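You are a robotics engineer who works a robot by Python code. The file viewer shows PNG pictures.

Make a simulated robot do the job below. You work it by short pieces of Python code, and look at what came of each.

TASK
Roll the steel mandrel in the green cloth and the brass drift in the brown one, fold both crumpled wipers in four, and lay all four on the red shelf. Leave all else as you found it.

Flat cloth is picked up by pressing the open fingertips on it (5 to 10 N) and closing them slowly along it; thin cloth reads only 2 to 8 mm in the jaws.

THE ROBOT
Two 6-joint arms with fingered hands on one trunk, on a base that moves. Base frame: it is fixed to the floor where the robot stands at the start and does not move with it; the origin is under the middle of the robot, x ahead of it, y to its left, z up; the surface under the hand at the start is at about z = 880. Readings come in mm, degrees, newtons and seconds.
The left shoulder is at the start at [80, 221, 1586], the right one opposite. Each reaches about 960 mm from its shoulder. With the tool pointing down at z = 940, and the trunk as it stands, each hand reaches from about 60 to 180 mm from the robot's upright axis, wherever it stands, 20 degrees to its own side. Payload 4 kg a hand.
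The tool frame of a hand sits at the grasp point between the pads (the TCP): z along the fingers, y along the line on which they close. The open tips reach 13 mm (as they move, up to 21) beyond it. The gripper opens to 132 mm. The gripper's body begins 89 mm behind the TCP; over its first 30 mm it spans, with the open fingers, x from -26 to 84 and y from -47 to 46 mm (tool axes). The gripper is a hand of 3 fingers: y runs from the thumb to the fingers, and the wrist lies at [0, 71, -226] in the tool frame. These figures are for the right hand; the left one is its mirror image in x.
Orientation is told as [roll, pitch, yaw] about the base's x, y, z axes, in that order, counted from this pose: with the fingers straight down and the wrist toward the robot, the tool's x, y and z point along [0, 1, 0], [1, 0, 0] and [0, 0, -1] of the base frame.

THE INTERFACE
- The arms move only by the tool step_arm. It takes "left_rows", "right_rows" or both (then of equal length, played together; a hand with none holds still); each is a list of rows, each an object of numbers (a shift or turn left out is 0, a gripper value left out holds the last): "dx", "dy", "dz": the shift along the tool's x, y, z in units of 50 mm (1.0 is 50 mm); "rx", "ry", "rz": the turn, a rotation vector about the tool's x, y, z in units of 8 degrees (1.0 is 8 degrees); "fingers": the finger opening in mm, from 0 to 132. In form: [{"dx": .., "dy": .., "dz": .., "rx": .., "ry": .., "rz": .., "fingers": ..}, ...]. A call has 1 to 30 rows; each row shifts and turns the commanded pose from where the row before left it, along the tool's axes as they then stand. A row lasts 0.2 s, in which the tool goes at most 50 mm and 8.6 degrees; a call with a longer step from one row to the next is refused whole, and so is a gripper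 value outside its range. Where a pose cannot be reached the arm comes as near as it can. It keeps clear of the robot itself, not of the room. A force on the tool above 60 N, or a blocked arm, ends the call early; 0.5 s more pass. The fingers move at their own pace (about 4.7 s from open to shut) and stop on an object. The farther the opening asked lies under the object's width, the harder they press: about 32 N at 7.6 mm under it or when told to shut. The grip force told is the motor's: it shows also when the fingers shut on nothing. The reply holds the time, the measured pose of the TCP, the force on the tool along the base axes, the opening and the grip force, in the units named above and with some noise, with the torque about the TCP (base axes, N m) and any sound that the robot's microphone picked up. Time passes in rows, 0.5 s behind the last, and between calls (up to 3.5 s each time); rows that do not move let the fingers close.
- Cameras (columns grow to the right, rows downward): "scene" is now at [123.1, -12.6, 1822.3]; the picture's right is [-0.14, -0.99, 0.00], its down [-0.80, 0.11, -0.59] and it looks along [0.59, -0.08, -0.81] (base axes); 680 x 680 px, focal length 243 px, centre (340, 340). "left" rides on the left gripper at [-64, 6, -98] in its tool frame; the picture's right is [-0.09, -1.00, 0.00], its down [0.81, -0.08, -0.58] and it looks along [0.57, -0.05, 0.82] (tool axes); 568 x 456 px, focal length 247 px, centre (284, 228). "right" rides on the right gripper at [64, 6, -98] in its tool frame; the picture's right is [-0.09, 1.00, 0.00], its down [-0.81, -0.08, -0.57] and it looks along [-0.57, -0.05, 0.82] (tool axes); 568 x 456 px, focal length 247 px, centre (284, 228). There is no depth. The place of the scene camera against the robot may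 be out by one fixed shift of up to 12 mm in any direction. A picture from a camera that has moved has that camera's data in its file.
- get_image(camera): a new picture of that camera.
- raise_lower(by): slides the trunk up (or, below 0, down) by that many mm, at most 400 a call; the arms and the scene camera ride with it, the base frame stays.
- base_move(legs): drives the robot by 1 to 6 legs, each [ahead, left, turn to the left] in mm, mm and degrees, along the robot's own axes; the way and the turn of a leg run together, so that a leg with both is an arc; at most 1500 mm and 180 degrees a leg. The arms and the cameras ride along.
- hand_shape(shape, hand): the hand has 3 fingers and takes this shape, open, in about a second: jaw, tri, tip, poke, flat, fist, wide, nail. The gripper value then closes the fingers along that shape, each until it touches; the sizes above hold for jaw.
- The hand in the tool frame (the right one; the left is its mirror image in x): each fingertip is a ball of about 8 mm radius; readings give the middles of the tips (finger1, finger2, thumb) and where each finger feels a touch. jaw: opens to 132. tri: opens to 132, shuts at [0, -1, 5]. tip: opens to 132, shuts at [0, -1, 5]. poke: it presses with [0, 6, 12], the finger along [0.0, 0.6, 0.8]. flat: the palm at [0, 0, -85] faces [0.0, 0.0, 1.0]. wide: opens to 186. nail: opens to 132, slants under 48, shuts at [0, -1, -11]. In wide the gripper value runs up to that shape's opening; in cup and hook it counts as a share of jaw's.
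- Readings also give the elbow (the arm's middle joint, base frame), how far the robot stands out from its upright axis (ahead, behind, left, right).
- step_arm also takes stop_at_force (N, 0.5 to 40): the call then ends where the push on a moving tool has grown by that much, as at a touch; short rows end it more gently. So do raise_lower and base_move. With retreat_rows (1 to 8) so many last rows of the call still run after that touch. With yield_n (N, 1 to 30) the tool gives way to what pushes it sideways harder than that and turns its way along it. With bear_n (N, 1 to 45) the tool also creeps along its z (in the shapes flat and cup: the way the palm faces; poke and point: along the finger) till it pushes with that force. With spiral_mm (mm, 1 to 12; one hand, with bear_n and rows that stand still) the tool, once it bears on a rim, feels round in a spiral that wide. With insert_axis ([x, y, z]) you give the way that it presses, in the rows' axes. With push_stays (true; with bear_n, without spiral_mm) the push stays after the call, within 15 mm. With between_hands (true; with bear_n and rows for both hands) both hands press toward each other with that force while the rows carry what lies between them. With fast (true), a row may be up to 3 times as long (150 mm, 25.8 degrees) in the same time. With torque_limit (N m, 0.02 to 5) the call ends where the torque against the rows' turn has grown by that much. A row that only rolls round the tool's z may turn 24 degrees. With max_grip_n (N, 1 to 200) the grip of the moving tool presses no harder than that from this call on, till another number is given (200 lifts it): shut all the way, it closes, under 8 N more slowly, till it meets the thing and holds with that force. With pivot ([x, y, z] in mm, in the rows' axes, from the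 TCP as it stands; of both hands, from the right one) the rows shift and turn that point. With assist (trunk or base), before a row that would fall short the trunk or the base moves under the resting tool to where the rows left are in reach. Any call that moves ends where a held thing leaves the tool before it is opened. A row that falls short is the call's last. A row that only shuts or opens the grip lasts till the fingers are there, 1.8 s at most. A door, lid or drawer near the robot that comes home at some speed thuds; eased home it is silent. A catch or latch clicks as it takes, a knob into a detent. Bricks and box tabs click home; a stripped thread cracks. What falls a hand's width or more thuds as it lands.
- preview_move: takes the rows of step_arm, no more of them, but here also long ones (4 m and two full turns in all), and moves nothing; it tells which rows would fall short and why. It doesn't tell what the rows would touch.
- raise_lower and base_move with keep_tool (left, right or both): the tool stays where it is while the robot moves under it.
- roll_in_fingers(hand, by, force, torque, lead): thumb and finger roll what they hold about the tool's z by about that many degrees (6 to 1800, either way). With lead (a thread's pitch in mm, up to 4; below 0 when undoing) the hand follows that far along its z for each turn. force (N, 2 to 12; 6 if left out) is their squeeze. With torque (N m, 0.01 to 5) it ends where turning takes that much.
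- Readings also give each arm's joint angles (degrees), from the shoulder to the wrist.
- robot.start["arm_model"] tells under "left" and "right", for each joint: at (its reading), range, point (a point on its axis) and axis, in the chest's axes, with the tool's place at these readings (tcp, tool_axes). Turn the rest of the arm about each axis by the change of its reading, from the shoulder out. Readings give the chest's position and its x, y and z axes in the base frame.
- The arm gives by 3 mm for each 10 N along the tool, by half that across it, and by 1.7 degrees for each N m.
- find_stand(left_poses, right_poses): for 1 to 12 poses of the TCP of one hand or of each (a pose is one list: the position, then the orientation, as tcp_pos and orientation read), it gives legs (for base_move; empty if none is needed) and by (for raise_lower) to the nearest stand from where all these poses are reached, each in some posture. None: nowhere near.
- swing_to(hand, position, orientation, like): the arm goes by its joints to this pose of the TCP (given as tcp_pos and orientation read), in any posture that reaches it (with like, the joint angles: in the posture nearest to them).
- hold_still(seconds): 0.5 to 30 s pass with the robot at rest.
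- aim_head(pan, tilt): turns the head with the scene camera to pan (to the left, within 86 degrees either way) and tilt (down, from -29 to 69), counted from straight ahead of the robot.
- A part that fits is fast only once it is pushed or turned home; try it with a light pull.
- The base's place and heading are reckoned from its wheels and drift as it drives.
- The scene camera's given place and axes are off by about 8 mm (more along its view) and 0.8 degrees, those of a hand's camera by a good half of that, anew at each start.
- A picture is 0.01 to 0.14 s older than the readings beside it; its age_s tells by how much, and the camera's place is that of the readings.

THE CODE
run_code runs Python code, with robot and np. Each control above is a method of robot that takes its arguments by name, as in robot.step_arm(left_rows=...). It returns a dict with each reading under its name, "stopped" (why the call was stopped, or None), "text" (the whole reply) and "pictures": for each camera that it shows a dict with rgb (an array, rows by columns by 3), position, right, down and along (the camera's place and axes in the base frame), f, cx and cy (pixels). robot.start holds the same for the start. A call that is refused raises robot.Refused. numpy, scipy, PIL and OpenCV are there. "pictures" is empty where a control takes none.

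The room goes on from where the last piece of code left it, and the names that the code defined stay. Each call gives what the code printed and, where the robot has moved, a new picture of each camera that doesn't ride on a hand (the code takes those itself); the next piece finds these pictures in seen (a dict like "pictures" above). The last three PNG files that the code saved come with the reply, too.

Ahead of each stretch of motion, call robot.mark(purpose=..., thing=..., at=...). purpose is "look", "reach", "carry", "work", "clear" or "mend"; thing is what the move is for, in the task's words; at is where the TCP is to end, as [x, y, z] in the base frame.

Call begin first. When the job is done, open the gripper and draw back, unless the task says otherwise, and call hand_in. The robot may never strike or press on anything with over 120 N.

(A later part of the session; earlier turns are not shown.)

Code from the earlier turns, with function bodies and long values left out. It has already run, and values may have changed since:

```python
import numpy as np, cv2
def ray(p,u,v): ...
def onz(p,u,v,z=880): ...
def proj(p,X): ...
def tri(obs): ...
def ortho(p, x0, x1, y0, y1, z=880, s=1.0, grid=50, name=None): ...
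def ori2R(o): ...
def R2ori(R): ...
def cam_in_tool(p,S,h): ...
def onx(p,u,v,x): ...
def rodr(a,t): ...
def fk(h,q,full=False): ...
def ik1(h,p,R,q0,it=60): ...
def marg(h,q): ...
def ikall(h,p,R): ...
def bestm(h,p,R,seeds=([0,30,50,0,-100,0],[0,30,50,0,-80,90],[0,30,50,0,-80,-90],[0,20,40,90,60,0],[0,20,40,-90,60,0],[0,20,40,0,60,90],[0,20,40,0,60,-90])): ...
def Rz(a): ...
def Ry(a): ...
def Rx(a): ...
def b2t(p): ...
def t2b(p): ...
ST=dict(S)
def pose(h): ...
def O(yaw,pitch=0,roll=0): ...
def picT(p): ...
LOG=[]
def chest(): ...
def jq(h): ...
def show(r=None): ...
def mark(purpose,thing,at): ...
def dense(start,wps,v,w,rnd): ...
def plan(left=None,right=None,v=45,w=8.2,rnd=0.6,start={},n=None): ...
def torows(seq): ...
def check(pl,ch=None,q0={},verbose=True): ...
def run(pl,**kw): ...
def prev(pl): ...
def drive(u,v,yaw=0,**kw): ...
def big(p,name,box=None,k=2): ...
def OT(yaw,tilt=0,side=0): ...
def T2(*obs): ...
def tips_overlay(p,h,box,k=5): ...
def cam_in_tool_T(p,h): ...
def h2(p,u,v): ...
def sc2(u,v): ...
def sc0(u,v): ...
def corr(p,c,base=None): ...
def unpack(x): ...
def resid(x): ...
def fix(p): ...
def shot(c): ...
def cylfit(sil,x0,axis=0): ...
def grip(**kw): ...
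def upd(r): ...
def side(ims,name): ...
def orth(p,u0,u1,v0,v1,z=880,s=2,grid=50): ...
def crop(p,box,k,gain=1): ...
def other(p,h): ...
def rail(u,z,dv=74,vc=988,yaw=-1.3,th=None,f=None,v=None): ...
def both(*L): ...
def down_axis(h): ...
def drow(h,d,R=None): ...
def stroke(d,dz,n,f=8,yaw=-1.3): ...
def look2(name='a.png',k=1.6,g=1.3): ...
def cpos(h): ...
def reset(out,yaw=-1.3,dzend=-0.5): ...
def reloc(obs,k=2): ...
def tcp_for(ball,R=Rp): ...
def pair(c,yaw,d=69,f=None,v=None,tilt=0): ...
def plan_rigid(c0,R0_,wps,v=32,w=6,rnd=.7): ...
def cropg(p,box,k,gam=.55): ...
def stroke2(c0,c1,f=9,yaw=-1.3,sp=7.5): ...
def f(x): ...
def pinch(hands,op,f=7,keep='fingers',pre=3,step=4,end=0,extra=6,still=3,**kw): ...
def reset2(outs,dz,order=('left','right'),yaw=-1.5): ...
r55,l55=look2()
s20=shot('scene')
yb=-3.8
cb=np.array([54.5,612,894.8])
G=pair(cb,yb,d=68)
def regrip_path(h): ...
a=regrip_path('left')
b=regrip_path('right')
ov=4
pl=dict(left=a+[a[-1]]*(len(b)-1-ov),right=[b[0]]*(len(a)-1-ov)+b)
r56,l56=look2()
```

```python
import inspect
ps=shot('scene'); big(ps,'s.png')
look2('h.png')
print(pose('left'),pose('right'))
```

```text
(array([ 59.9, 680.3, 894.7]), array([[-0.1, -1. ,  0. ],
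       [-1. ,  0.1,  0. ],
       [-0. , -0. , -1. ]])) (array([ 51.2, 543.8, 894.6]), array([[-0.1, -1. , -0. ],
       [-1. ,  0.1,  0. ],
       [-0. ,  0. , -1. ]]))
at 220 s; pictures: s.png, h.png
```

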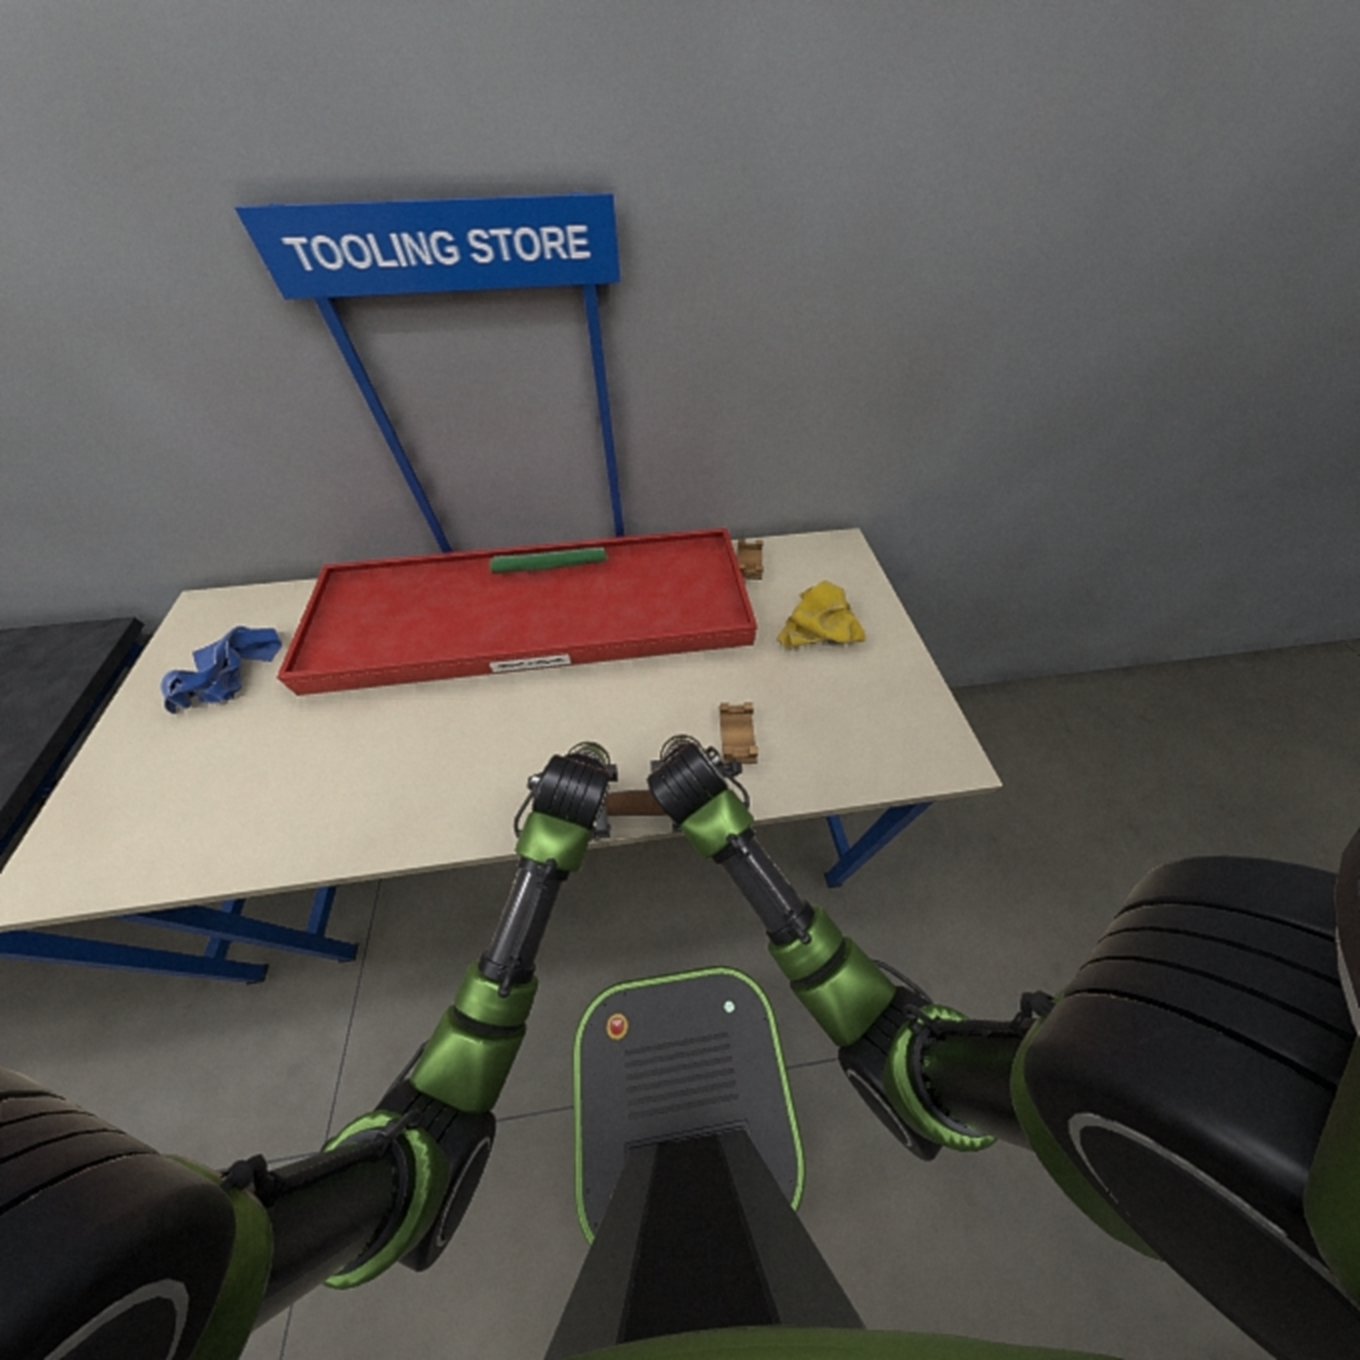

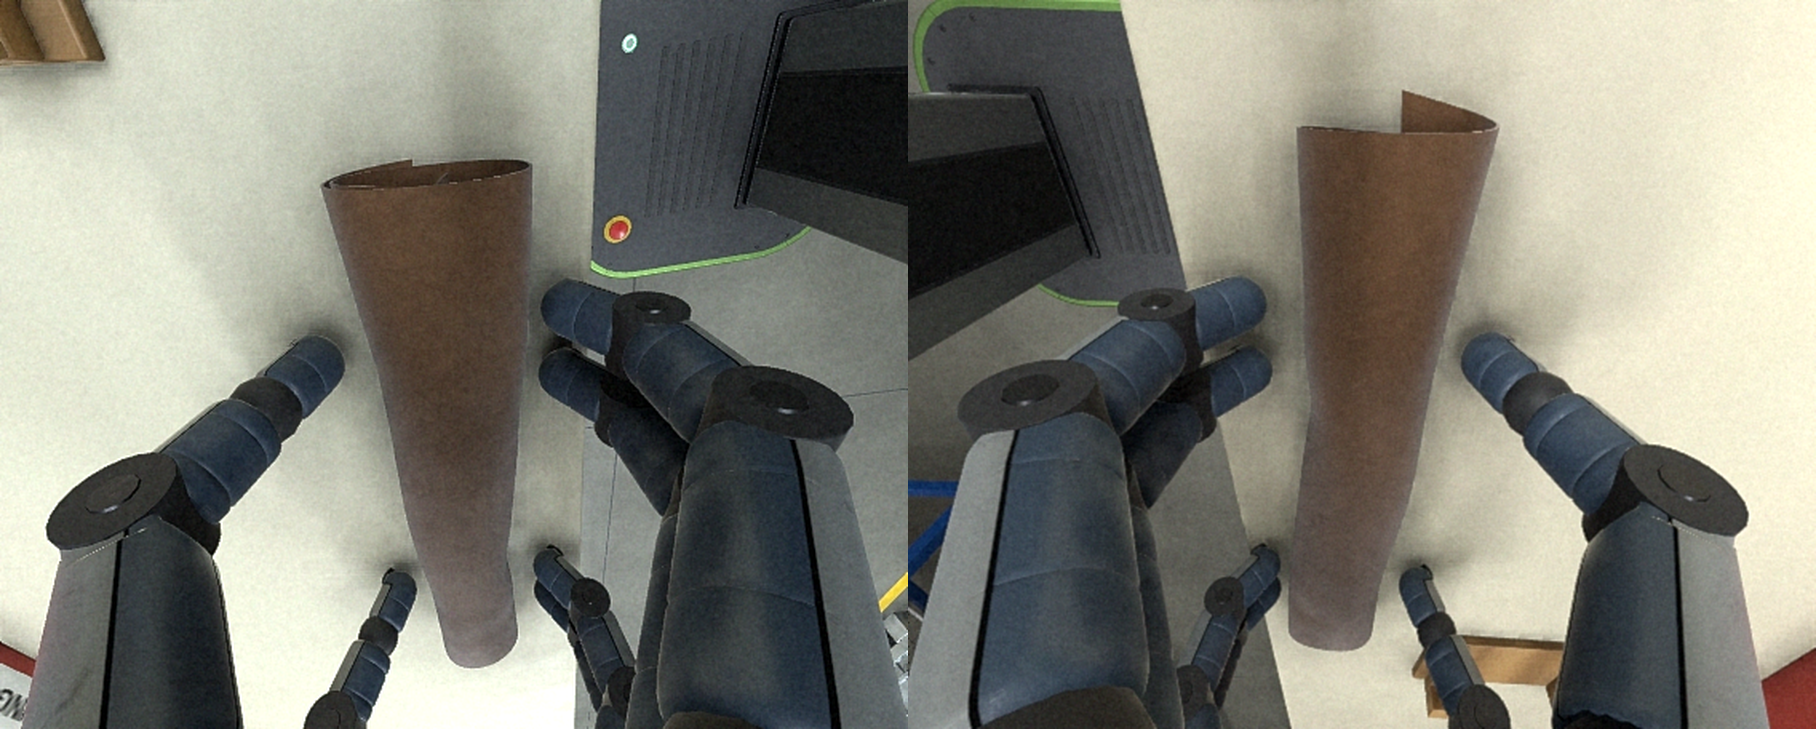

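```python
mark('reach','brass drift rolled in the brown cloth',[55,612,894.6])
grip(left=10,right=10)
for h in('left','right'): print(ST[h+'_fingertips'],ST.get(h+'_touch'))
look2('h.png')
```

```text
t 223.2 stopped: None
left [ 60.1 680.  893.5] [ -0.3   0.2 176.1] open 9.6 grip 4.5 F [0.5, -0.1, 1.0] q [ -26   -9  115  -16  -69 -157]
right [ 51.3 543.6 893.8] [  0.   -0.1 176. ] open 11.2 grip 8.8 F [-0.6, -1.0, 1.0] q [ -30   -8  114  -22  -73 -145]
chest [-377.4  605.7 1436.5] 0.0
[[-11.4, 9.5, 4.4], [11.8, 10.8, 3.7], [0.2, -7.8, 2.4]] None
[[12.0, 8.6, 3.1], [-12.2, 12.7, 5.4], [-0.3, -8.0, 0.9]] [None, [-11.6, 10.5, 13.2], None]
at 223 s; pictures: scene, h.png
```

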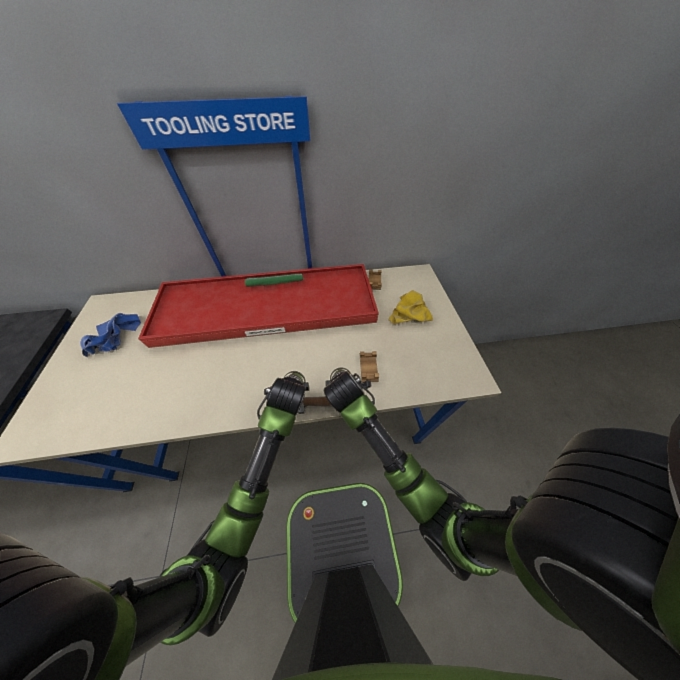

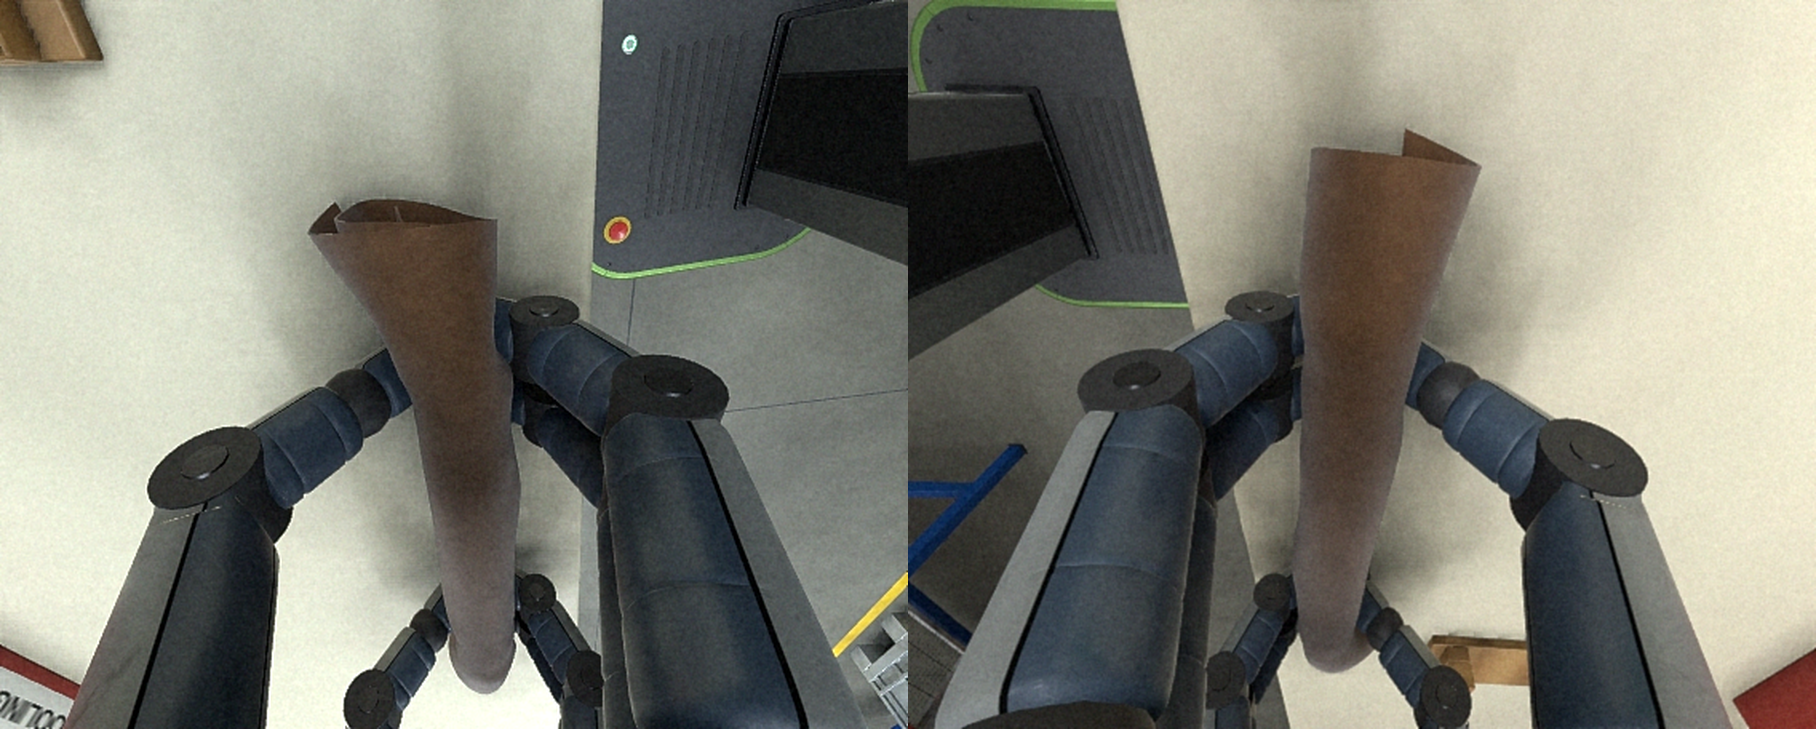

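```python
c0=(pose('left')[0]+pose('right')[0])/2
pl=plan_rigid(c0,Rz(-3.8),[(c0+[2,0,25],Rz(-3.8),None,14),(c0+[70,0,85],Rz(-2),None,26),([240,606,985],Rz(0),None,30)])
check(pl)
mark('carry','brass drift rolled in the brown cloth',[535,750,941])
run(pl)
look2('h.png')
```

```text
left rows 13 err 0.0 margin 8.6 jump 5 qend [ -18   21   93  -12  -76 -163] wrist [ 168.  673. 1205.]
right rows 13 err 0.0 margin 9.1 jump 5 qend [ -18   21   93  -12  -76 -163] wrist [ 170.  538. 1206.]
arm gap 135
t 226.4 stopped: None
left [239.2 674.3 985.6] [ -0.3   0.  179.8] open 7.0 grip 0.8 F [-0.4, -1.1, -1.8] q [ -18   20   96  -12  -78 -164]
right [239.8 537.5 984.9] [  0.1  -0.2 179.7] open 7.7 grip 0.7 F [-0.1, -0.3, -2.2] q [ -18   20   96  -12  -78 -163]
chest [-374.8  605.6 1436.4] 0.0
at 226 s; pictures: scene, h.png
```

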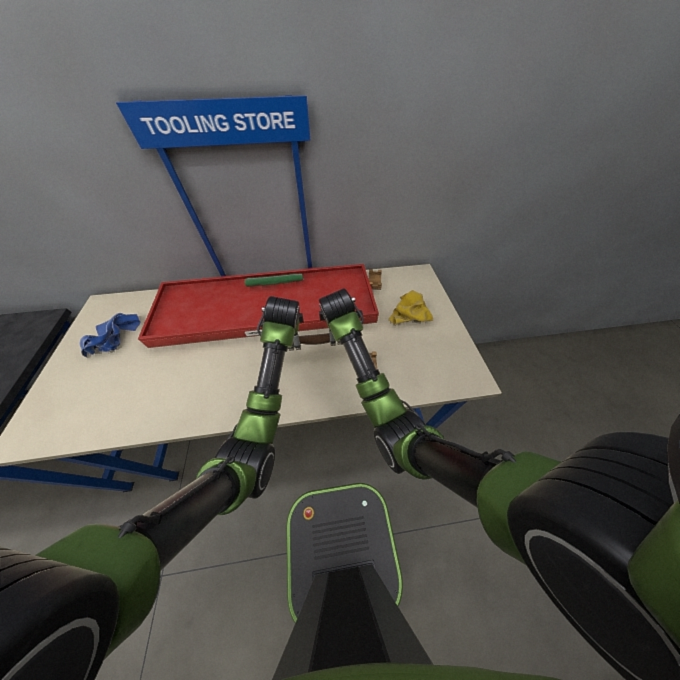

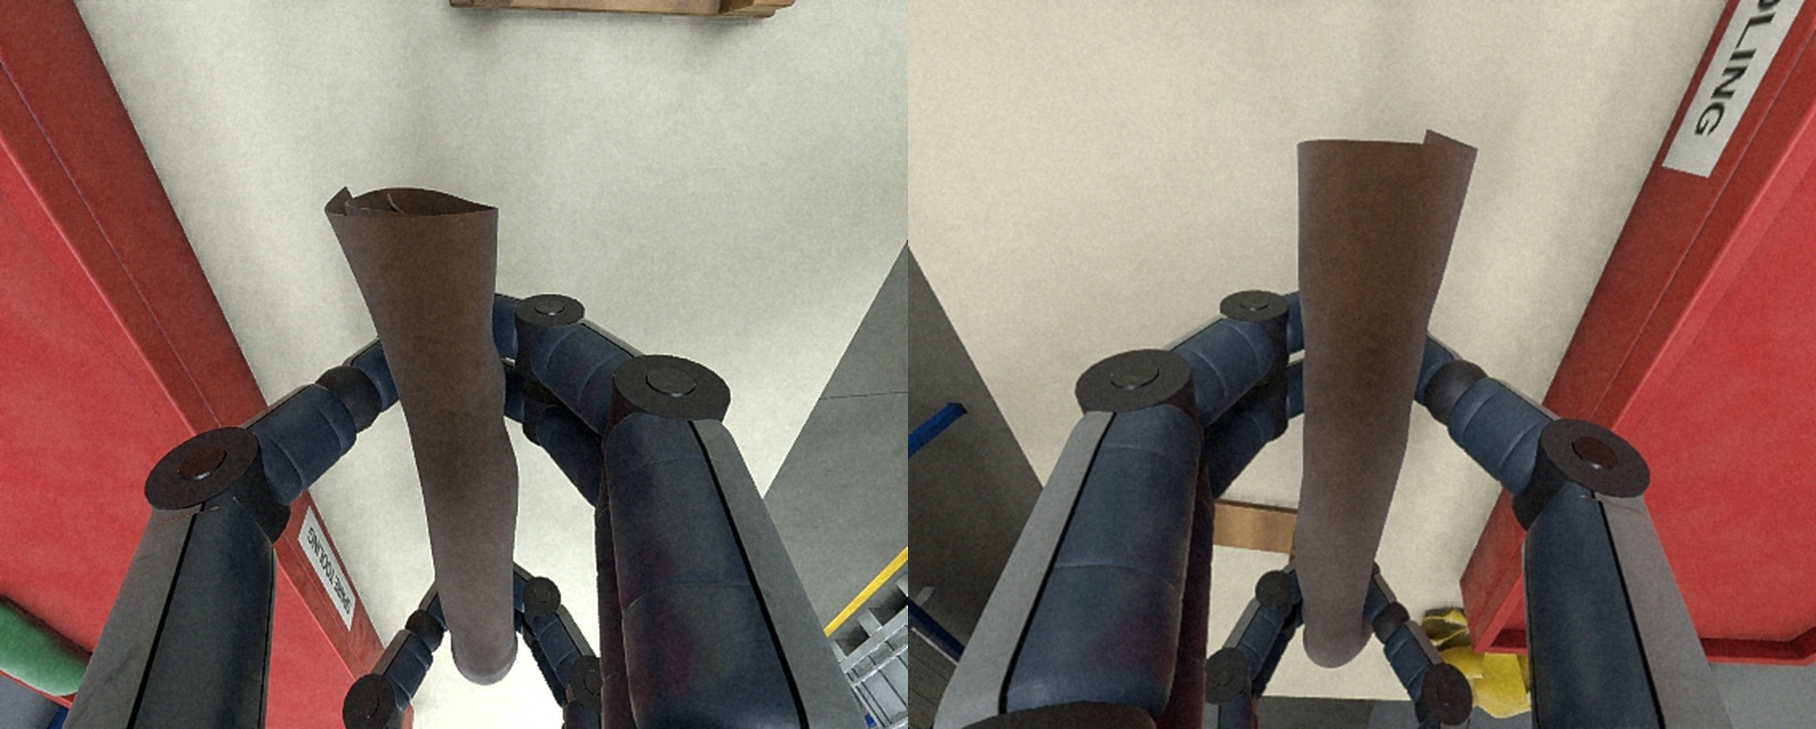

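```python
drive(-150,747)
c0=(pose('left')[0]+pose('right')[0])/2
print(c0)
dl=pose('left')[0]-pose('right')[0];yw=np.degrees(np.arctan2(-dl[0],dl[1]));print(yw)
pl=plan_rigid(c0,Rz(yw),[([500,748,962],Rz(0),None,16),([518,748,948],Rz(0),None,8)])
check(pl)
run(pl)
look2('h.png')
```

```text
t 236.2 stopped: None
left [470.6 812.9 985.4] [ -0.2   0.1 180. ] open 7.0 grip 0.3 F [0.1, -0.4, -2.1] q [ -18   20   96  -12  -77 -164]
right [471.3 676.1 984.7] [  0.1  -0.1 179.9] open 7.7 grip 0.7 F [-0.1, 0.4, -2.5] q [ -18   20   96  -12  -78 -163]
chest [-143.2  743.  1436.4] 0.2
base [-150.   742.6    0. ]
[471.  744.5 985. ]
0.30837206028162684
left rows 9 err 0.0 margin 8.3 jump 3 qend [ -16   26   79  -11  -67 -164] wrist [ 447.  816. 1169.]
right rows 9 err 0.0 margin 9.1 jump 3 qend [ -17   26   79  -12  -67 -162] wrist [ 448.  681. 1168.]
arm gap 135
t 238.1 stopped: None
left [517.4 815.8 948.9] [ -0.2   0.1 180. ] open 7.0 grip 0.9 F [-0.2, -1.1, -1.6] q [ -16   25   82  -11  -68 -163]
right [517.3 678.9 948.1] [  0.1  -0.1 179.9] open 7.7 grip 0.7 F [0.0, 0.4, -2.7] q [ -17   26   81  -12  -68 -162]
chest [-143.5  742.4 1436.4] 0.2
at 238 s; pictures: scene, h.png
```

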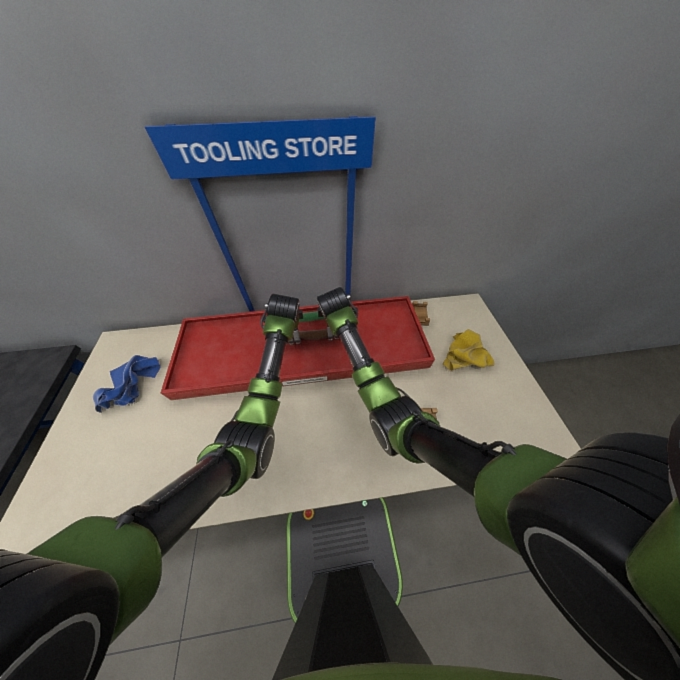

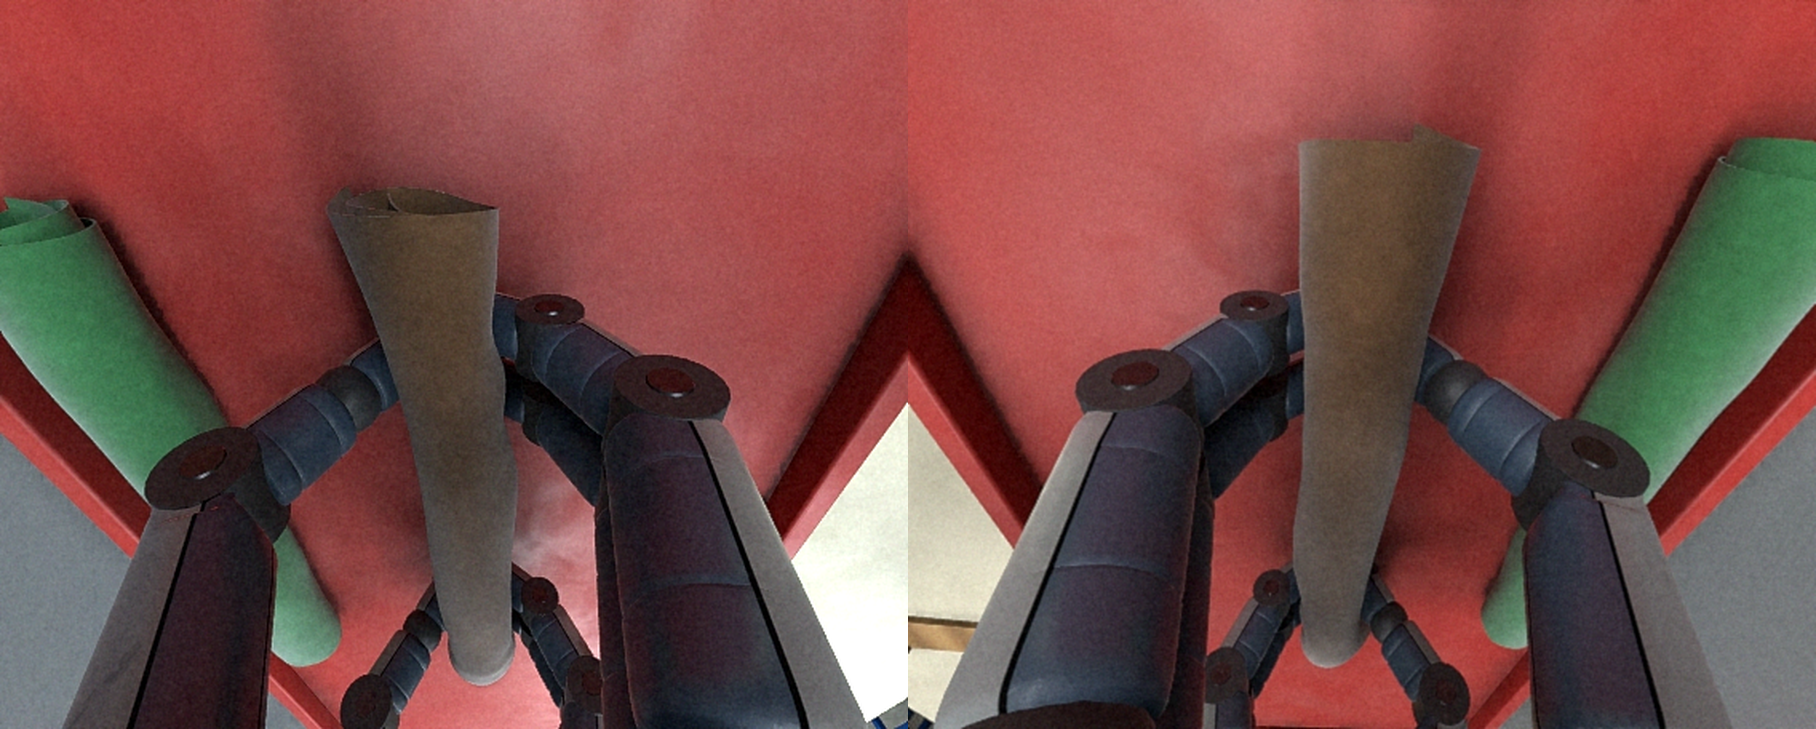

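```python
c0=(pose('left')[0]+pose('right')[0])/2
pl=plan_rigid(c0,Rz(0),[([522,748,938],Rz(0),None,3)])
run(pl,stop_at_force=4)
c0=(pose('left')[0]+pose('right')[0])/2;print(c0)
mark('clear','brass drift rolled in the brown cloth',c0+[20,0,2])
rows={}
for h in('left','right'):
    n=10;rows[h+'_rows']=[dict(drow(h,np.array([19/n,0,1.5/n])),fingers=round(10+(52-10)*(i+1)/n,1)) for i in range(n)]
print(rows['left_rows'][0])
r=robot.step_arm(**rows);show(r)
look2('h.png')
```

```text
t 240.2 stopped: stopped in row 8 (right hand): the force on the tool changed by as much as was asked; the commanded pose now lies on the row's line, as far along as the tool got
left [522.2 816.8 939.9] [ -0.2   0.1 180. ] open 7.0 grip 0.6 F [-0.1, -1.5, -1.2] q [ -16   26   79  -11  -66 -163]
right [521.9 679.6 940.1] [  0.1  -0.2 179.4] open 7.7 grip 1.0 F [-0.4, 0.4, -1.3] q [ -17   26   79  -12  -67 -161]
chest [-143.8  742.4 1436.4] 0.2
[522.1 748.2 940. ]
{'dx': -3.111264850869807e-05, 'dy': -0.038005172375510564, 'dz': -0.0029335822318167816, 'fingers': 14.2}
t 242.8 stopped: None
left [540.7 816.3 941.3] [ -0.2   0.1 180. ] open 51.7 grip 0.1 F [-0.6, -1.2, 0.5] q [ -16   29   75  -11  -65 -163]
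right [540.6 679.5 941.7] [  0.1  -0.2 179.4] open 52.1 grip 0.1 F [-0.4, -0.4, 0.3] q [ -16   29   74  -12  -65 -162]
chest [-144.4  742.4 1436.5] 0.2
at 243 s; pictures: scene, h.png
```

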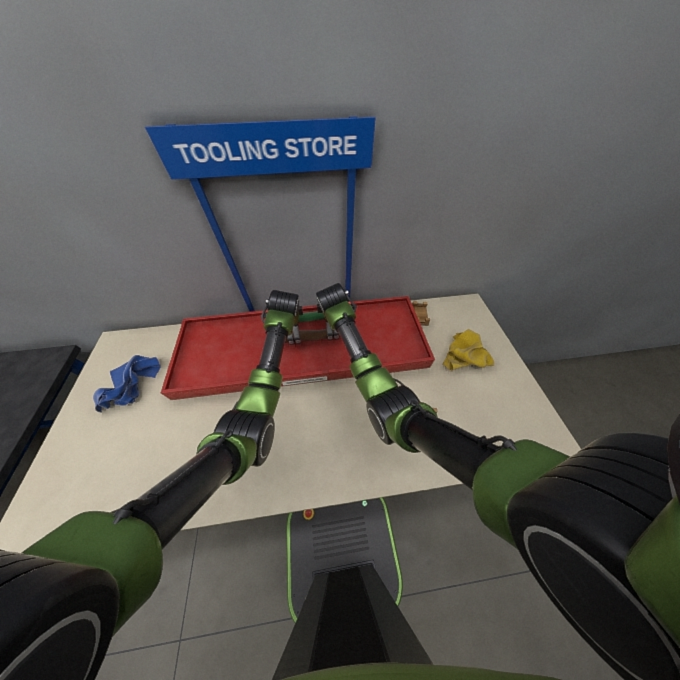

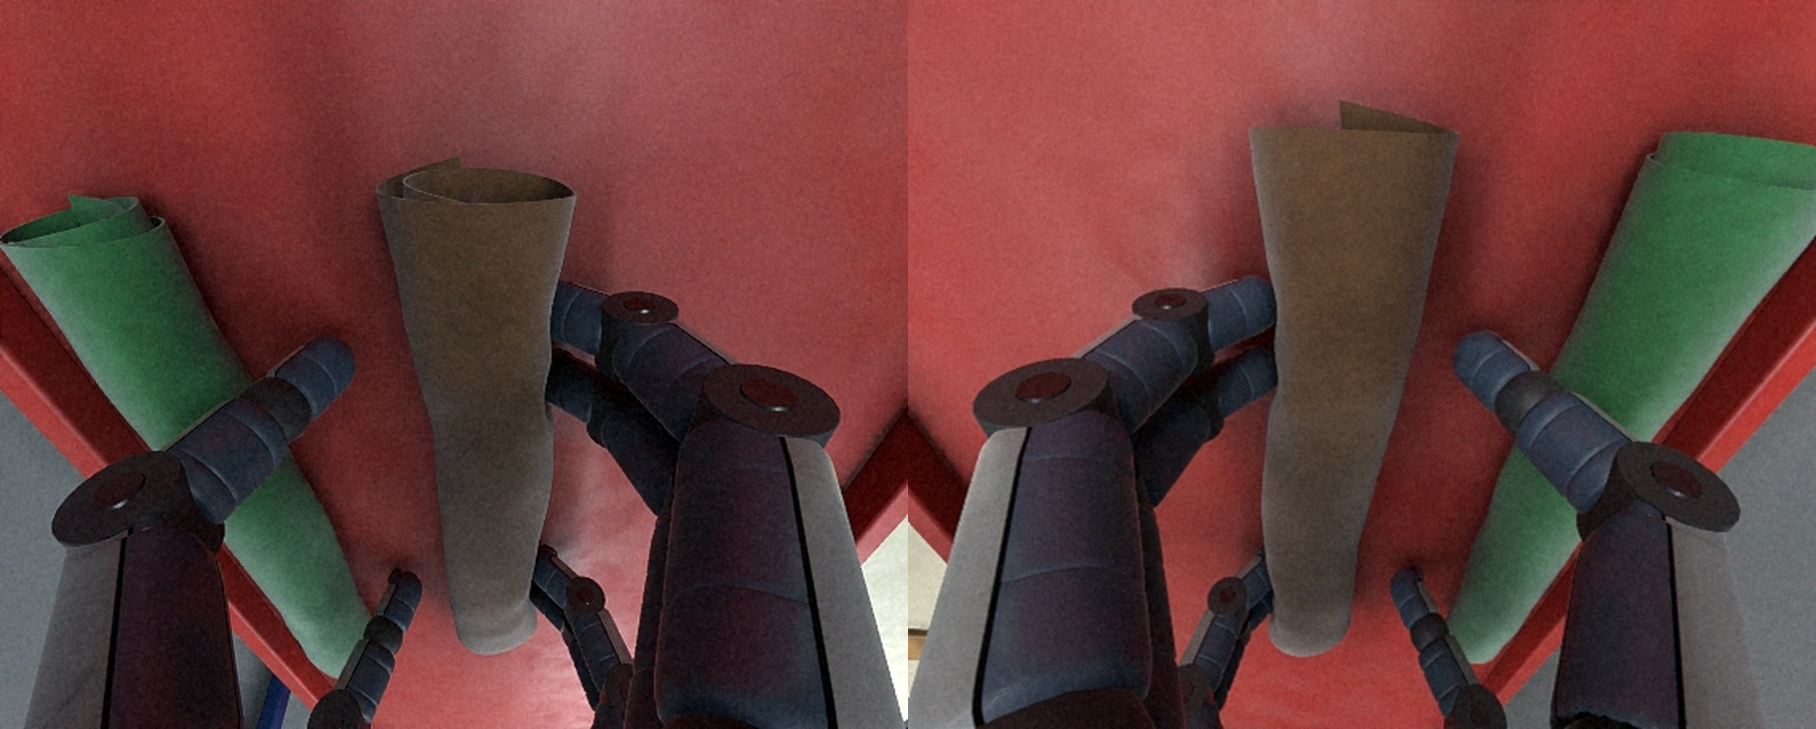

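```python
c0=(pose('left')[0]+pose('right')[0])/2
mark('clear','brass drift rolled in the brown cloth',[330,748,1060])
pl=plan(**both(pair(c0+[-4,0,4],0,68.4,66,4),pair(c0+[-5,0,50],0,68.4,66,20),pair([330,745,1070],0,75,50,45)))
check(pl);run(pl)
ps=shot('scene')
side([crop(ps,(80,335,180,425),8,1.0),crop(ps,(425,310,525,400),8,1.0)],'a.png')
big(ps,'s.png')
look2('h.png')
```

```text
left rows 12 err 0.0 margin 7.2 jump 10 qend [ -24    9  127  -15  -98 -164] wrist [ 259.  820. 1291.]
right rows 12 err 0.0 margin 8.1 jump 10 qend [ -24    9  127  -15  -98 -163] wrist [ 259.  670. 1291.]
arm gap 135
t 246.4 stopped: None
left [ 329.7  820.8 1069. ] [ -0.2   0.1 180. ] open 51.0 grip 0.1 F [0.4, -0.2, 0.2] q [ -24    9  128  -15  -99 -164]
right [ 329.4  670.  1069.9] [  0.    0.  179.8] open 50.4 grip 0.0 F [0.1, 0.0, -0.1] q [ -24    9  128  -16  -99 -163]
chest [-146.1  742.4 1436.5] 0.2
at 246 s; pictures: scene, a.png, s.png, h.png
```

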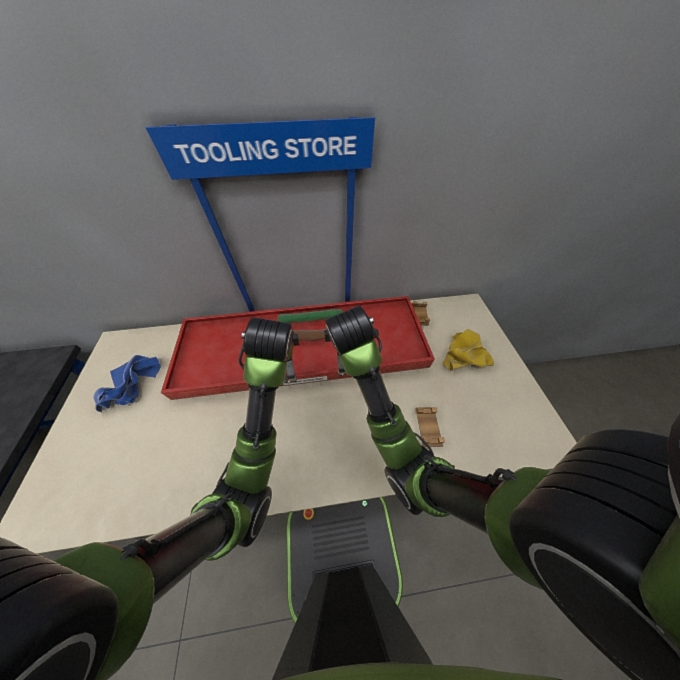

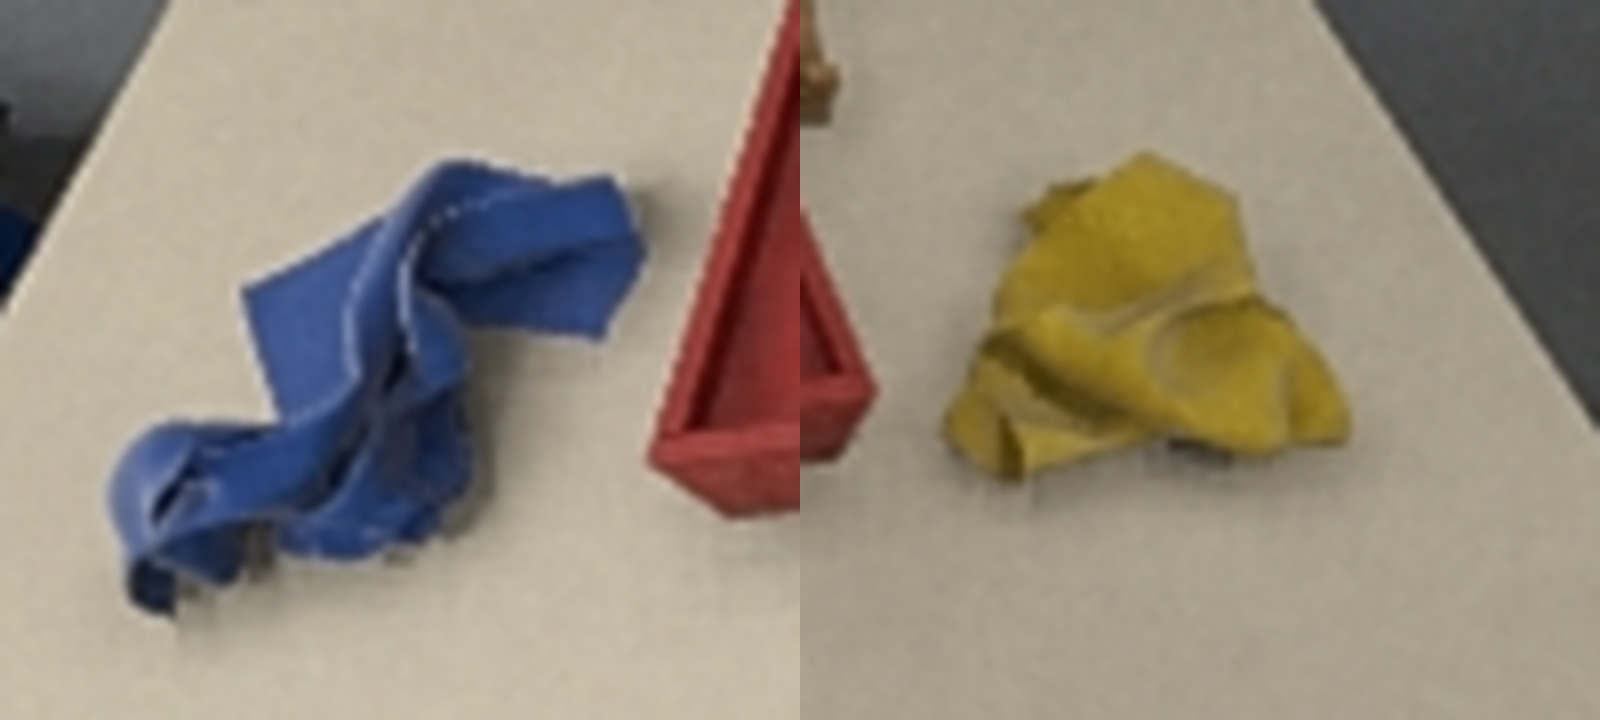

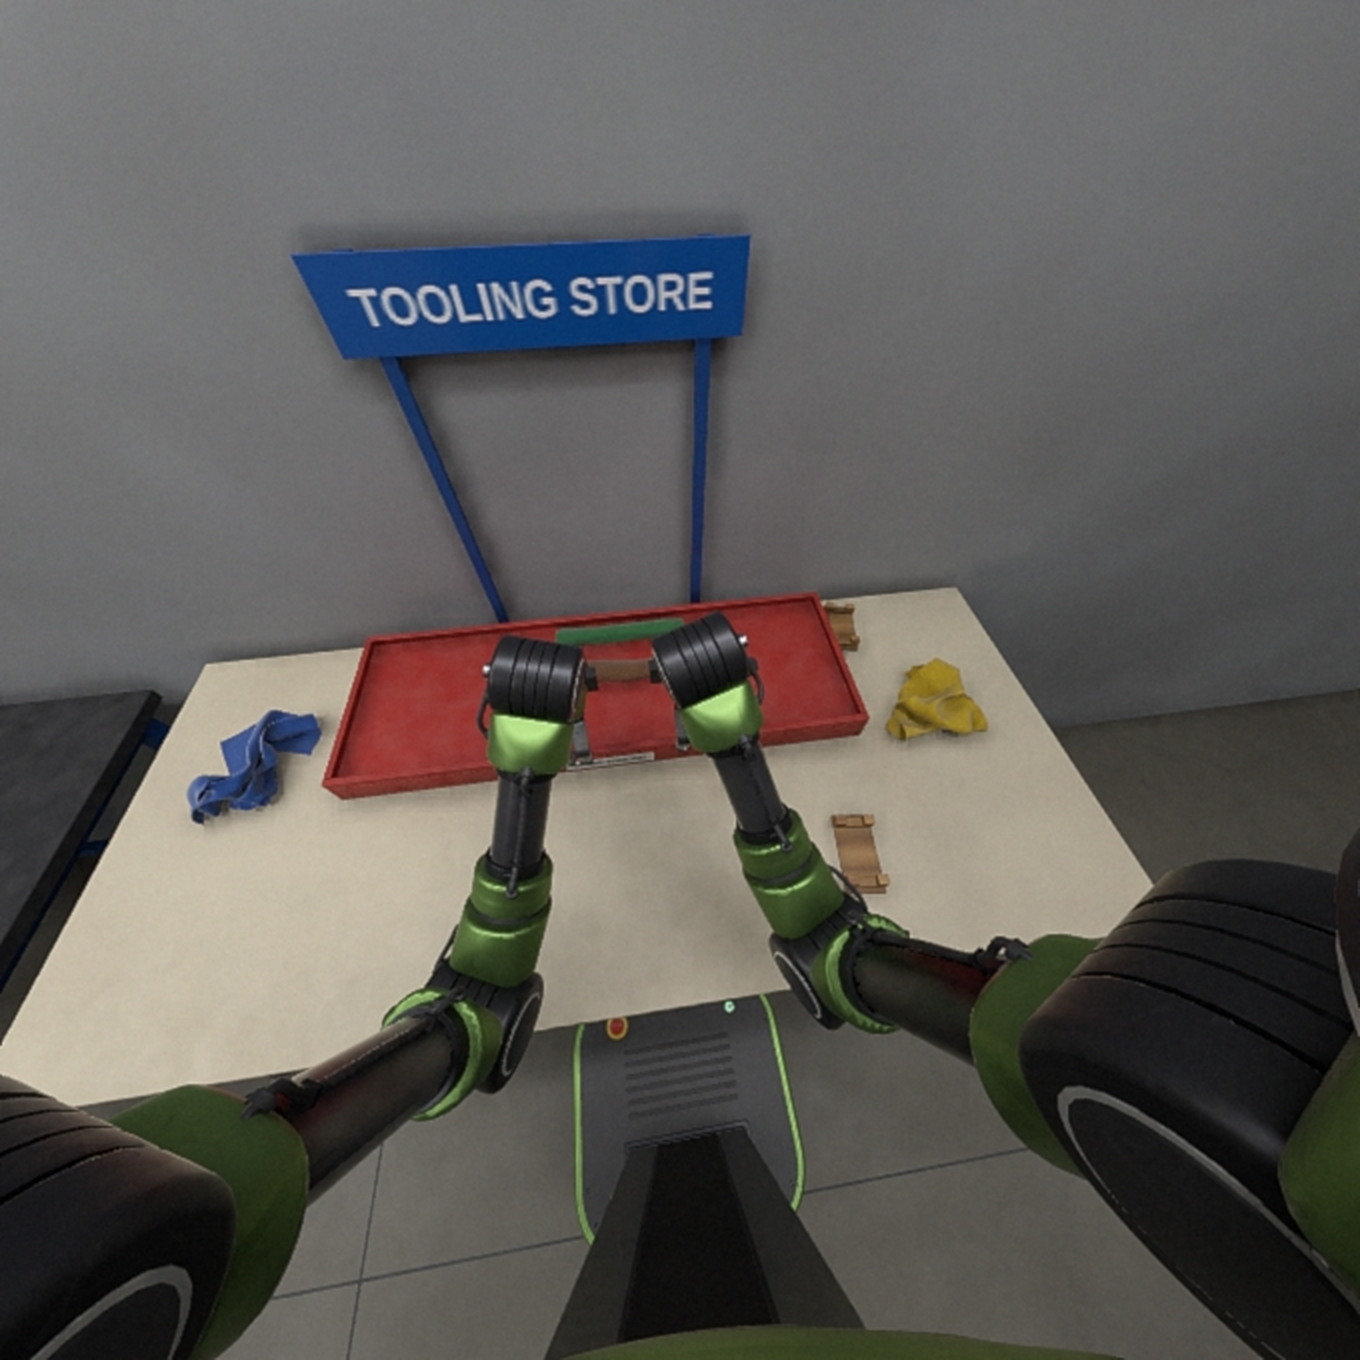

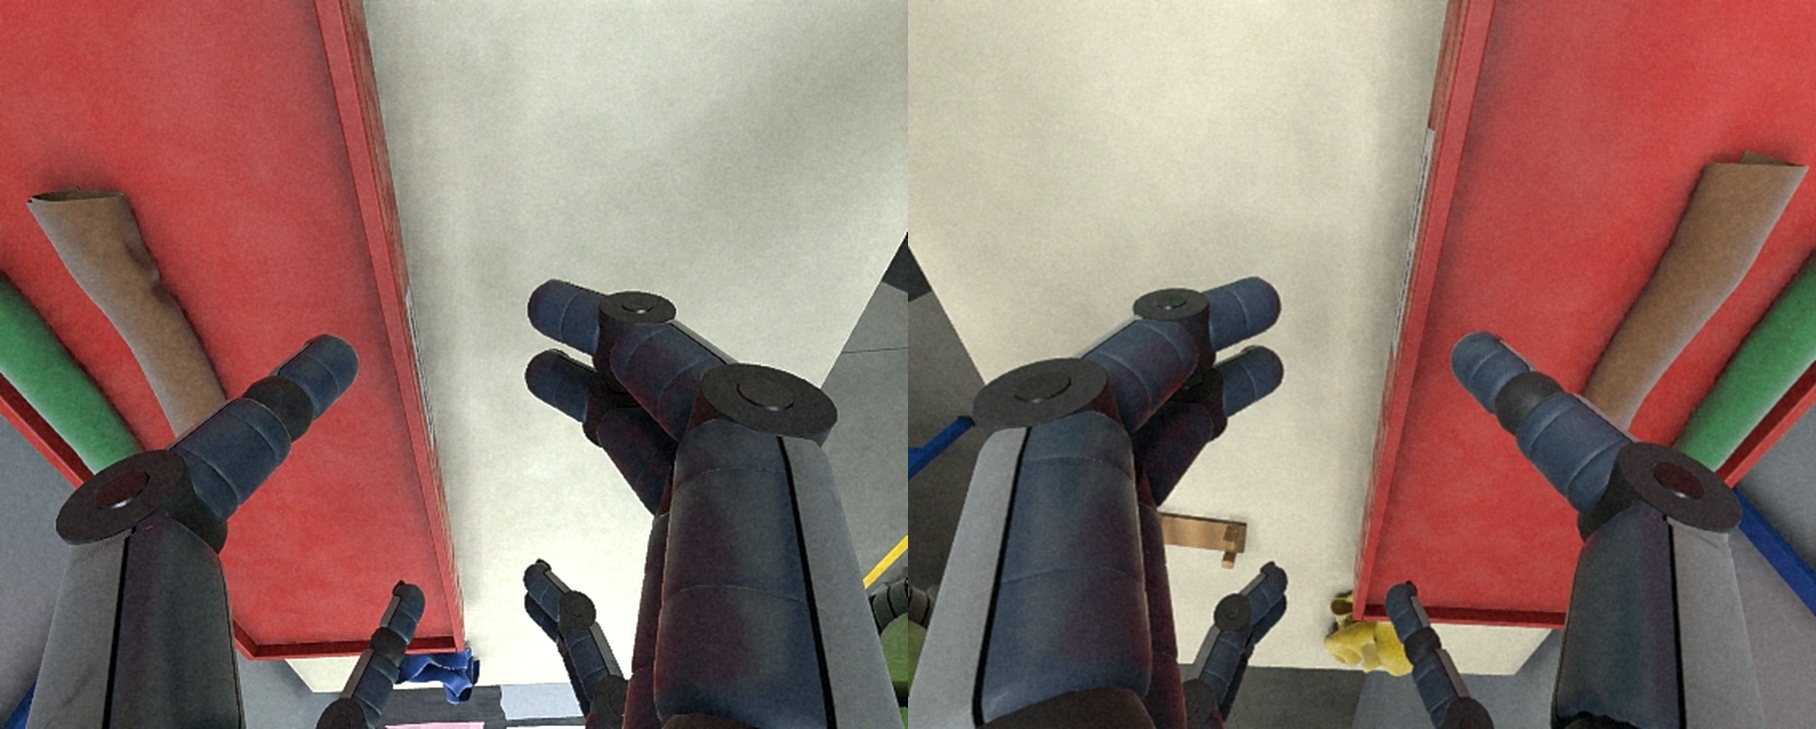

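```python
sc=[p for p in LOG if p['cam']=='scene']
p0=sc[-2]
print(p0['position'],sc[-1]['position'])
for n,(a,b) in dict(f1=(262,981),f2=(355,960),f2b=(130,915),r1=(833,886),r2=(828,820)).items(): print(n,onz(p0,a/2,b/2,0))
print([k for k in ST.keys()])
for k in ST:
    if 'stand' in k or 'out' in k: print(k,ST[k])
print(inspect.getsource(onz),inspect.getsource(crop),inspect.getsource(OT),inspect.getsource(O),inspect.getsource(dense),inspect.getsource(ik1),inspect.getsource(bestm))
# averaged scene pictures
def avgshot(c,n=6):
    L=[shot(c) for _ in range(n)];q=dict(L[-1]);q['rgb']=np.clip(np.mean([x['rgb'].astype(float) for x in L],0),0,255).astype(np.uint8);LOG.append(q);return q
ps=avgshot('scene')
side([orth(ps,300,680,1250,1600,885,2.2),orth(ps,260,640,20,370,885,2.2)],'a.png')
print(ST['clock'])
```

```text
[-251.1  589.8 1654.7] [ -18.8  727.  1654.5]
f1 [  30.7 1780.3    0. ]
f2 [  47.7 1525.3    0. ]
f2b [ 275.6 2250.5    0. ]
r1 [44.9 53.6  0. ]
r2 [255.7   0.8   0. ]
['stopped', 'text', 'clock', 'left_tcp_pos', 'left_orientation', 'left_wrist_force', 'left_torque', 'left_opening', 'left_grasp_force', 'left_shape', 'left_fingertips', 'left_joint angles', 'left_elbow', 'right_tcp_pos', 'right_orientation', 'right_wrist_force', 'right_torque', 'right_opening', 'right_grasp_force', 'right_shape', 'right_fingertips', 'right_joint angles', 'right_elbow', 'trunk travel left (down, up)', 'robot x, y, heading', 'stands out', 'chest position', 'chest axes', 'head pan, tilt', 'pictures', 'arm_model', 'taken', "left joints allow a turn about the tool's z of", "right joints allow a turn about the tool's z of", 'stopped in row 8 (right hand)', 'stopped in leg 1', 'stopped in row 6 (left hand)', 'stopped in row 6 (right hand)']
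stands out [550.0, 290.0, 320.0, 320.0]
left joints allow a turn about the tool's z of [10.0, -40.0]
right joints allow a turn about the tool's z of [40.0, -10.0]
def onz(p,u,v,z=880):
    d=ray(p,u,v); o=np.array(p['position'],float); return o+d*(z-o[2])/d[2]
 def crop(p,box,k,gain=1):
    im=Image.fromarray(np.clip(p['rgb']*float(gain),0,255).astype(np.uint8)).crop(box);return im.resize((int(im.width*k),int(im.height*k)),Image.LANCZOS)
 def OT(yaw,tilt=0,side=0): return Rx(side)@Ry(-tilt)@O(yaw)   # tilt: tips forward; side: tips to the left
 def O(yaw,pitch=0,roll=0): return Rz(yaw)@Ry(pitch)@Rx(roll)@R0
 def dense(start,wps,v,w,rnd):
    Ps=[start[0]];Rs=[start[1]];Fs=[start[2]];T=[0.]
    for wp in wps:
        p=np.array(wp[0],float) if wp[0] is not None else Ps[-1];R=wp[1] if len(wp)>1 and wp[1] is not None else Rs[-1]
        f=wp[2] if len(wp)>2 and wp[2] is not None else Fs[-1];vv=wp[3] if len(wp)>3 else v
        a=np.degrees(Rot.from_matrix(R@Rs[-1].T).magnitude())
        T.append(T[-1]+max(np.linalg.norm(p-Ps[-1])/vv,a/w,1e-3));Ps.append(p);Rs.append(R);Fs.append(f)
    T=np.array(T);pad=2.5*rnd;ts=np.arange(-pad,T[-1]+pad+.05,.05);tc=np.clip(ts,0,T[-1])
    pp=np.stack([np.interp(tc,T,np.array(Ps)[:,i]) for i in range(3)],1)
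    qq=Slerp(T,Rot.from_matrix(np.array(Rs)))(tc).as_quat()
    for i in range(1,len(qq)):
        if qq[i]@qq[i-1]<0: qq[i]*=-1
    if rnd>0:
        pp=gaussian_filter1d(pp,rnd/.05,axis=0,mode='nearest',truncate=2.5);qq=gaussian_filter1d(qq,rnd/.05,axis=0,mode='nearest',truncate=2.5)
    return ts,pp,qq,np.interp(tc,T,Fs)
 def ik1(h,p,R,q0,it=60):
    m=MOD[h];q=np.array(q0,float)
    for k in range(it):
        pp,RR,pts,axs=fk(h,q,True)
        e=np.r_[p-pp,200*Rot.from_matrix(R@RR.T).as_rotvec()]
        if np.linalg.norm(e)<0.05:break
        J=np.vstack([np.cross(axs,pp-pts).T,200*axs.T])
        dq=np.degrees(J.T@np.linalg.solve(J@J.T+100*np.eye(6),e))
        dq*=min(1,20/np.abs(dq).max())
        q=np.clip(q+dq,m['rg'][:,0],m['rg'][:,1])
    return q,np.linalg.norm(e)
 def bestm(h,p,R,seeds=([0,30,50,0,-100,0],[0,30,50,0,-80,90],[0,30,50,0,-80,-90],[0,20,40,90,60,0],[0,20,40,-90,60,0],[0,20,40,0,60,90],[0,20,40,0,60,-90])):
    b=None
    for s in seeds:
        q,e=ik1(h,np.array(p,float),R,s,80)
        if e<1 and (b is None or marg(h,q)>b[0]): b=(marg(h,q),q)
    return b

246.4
at 246 s; pictures: a.png
```

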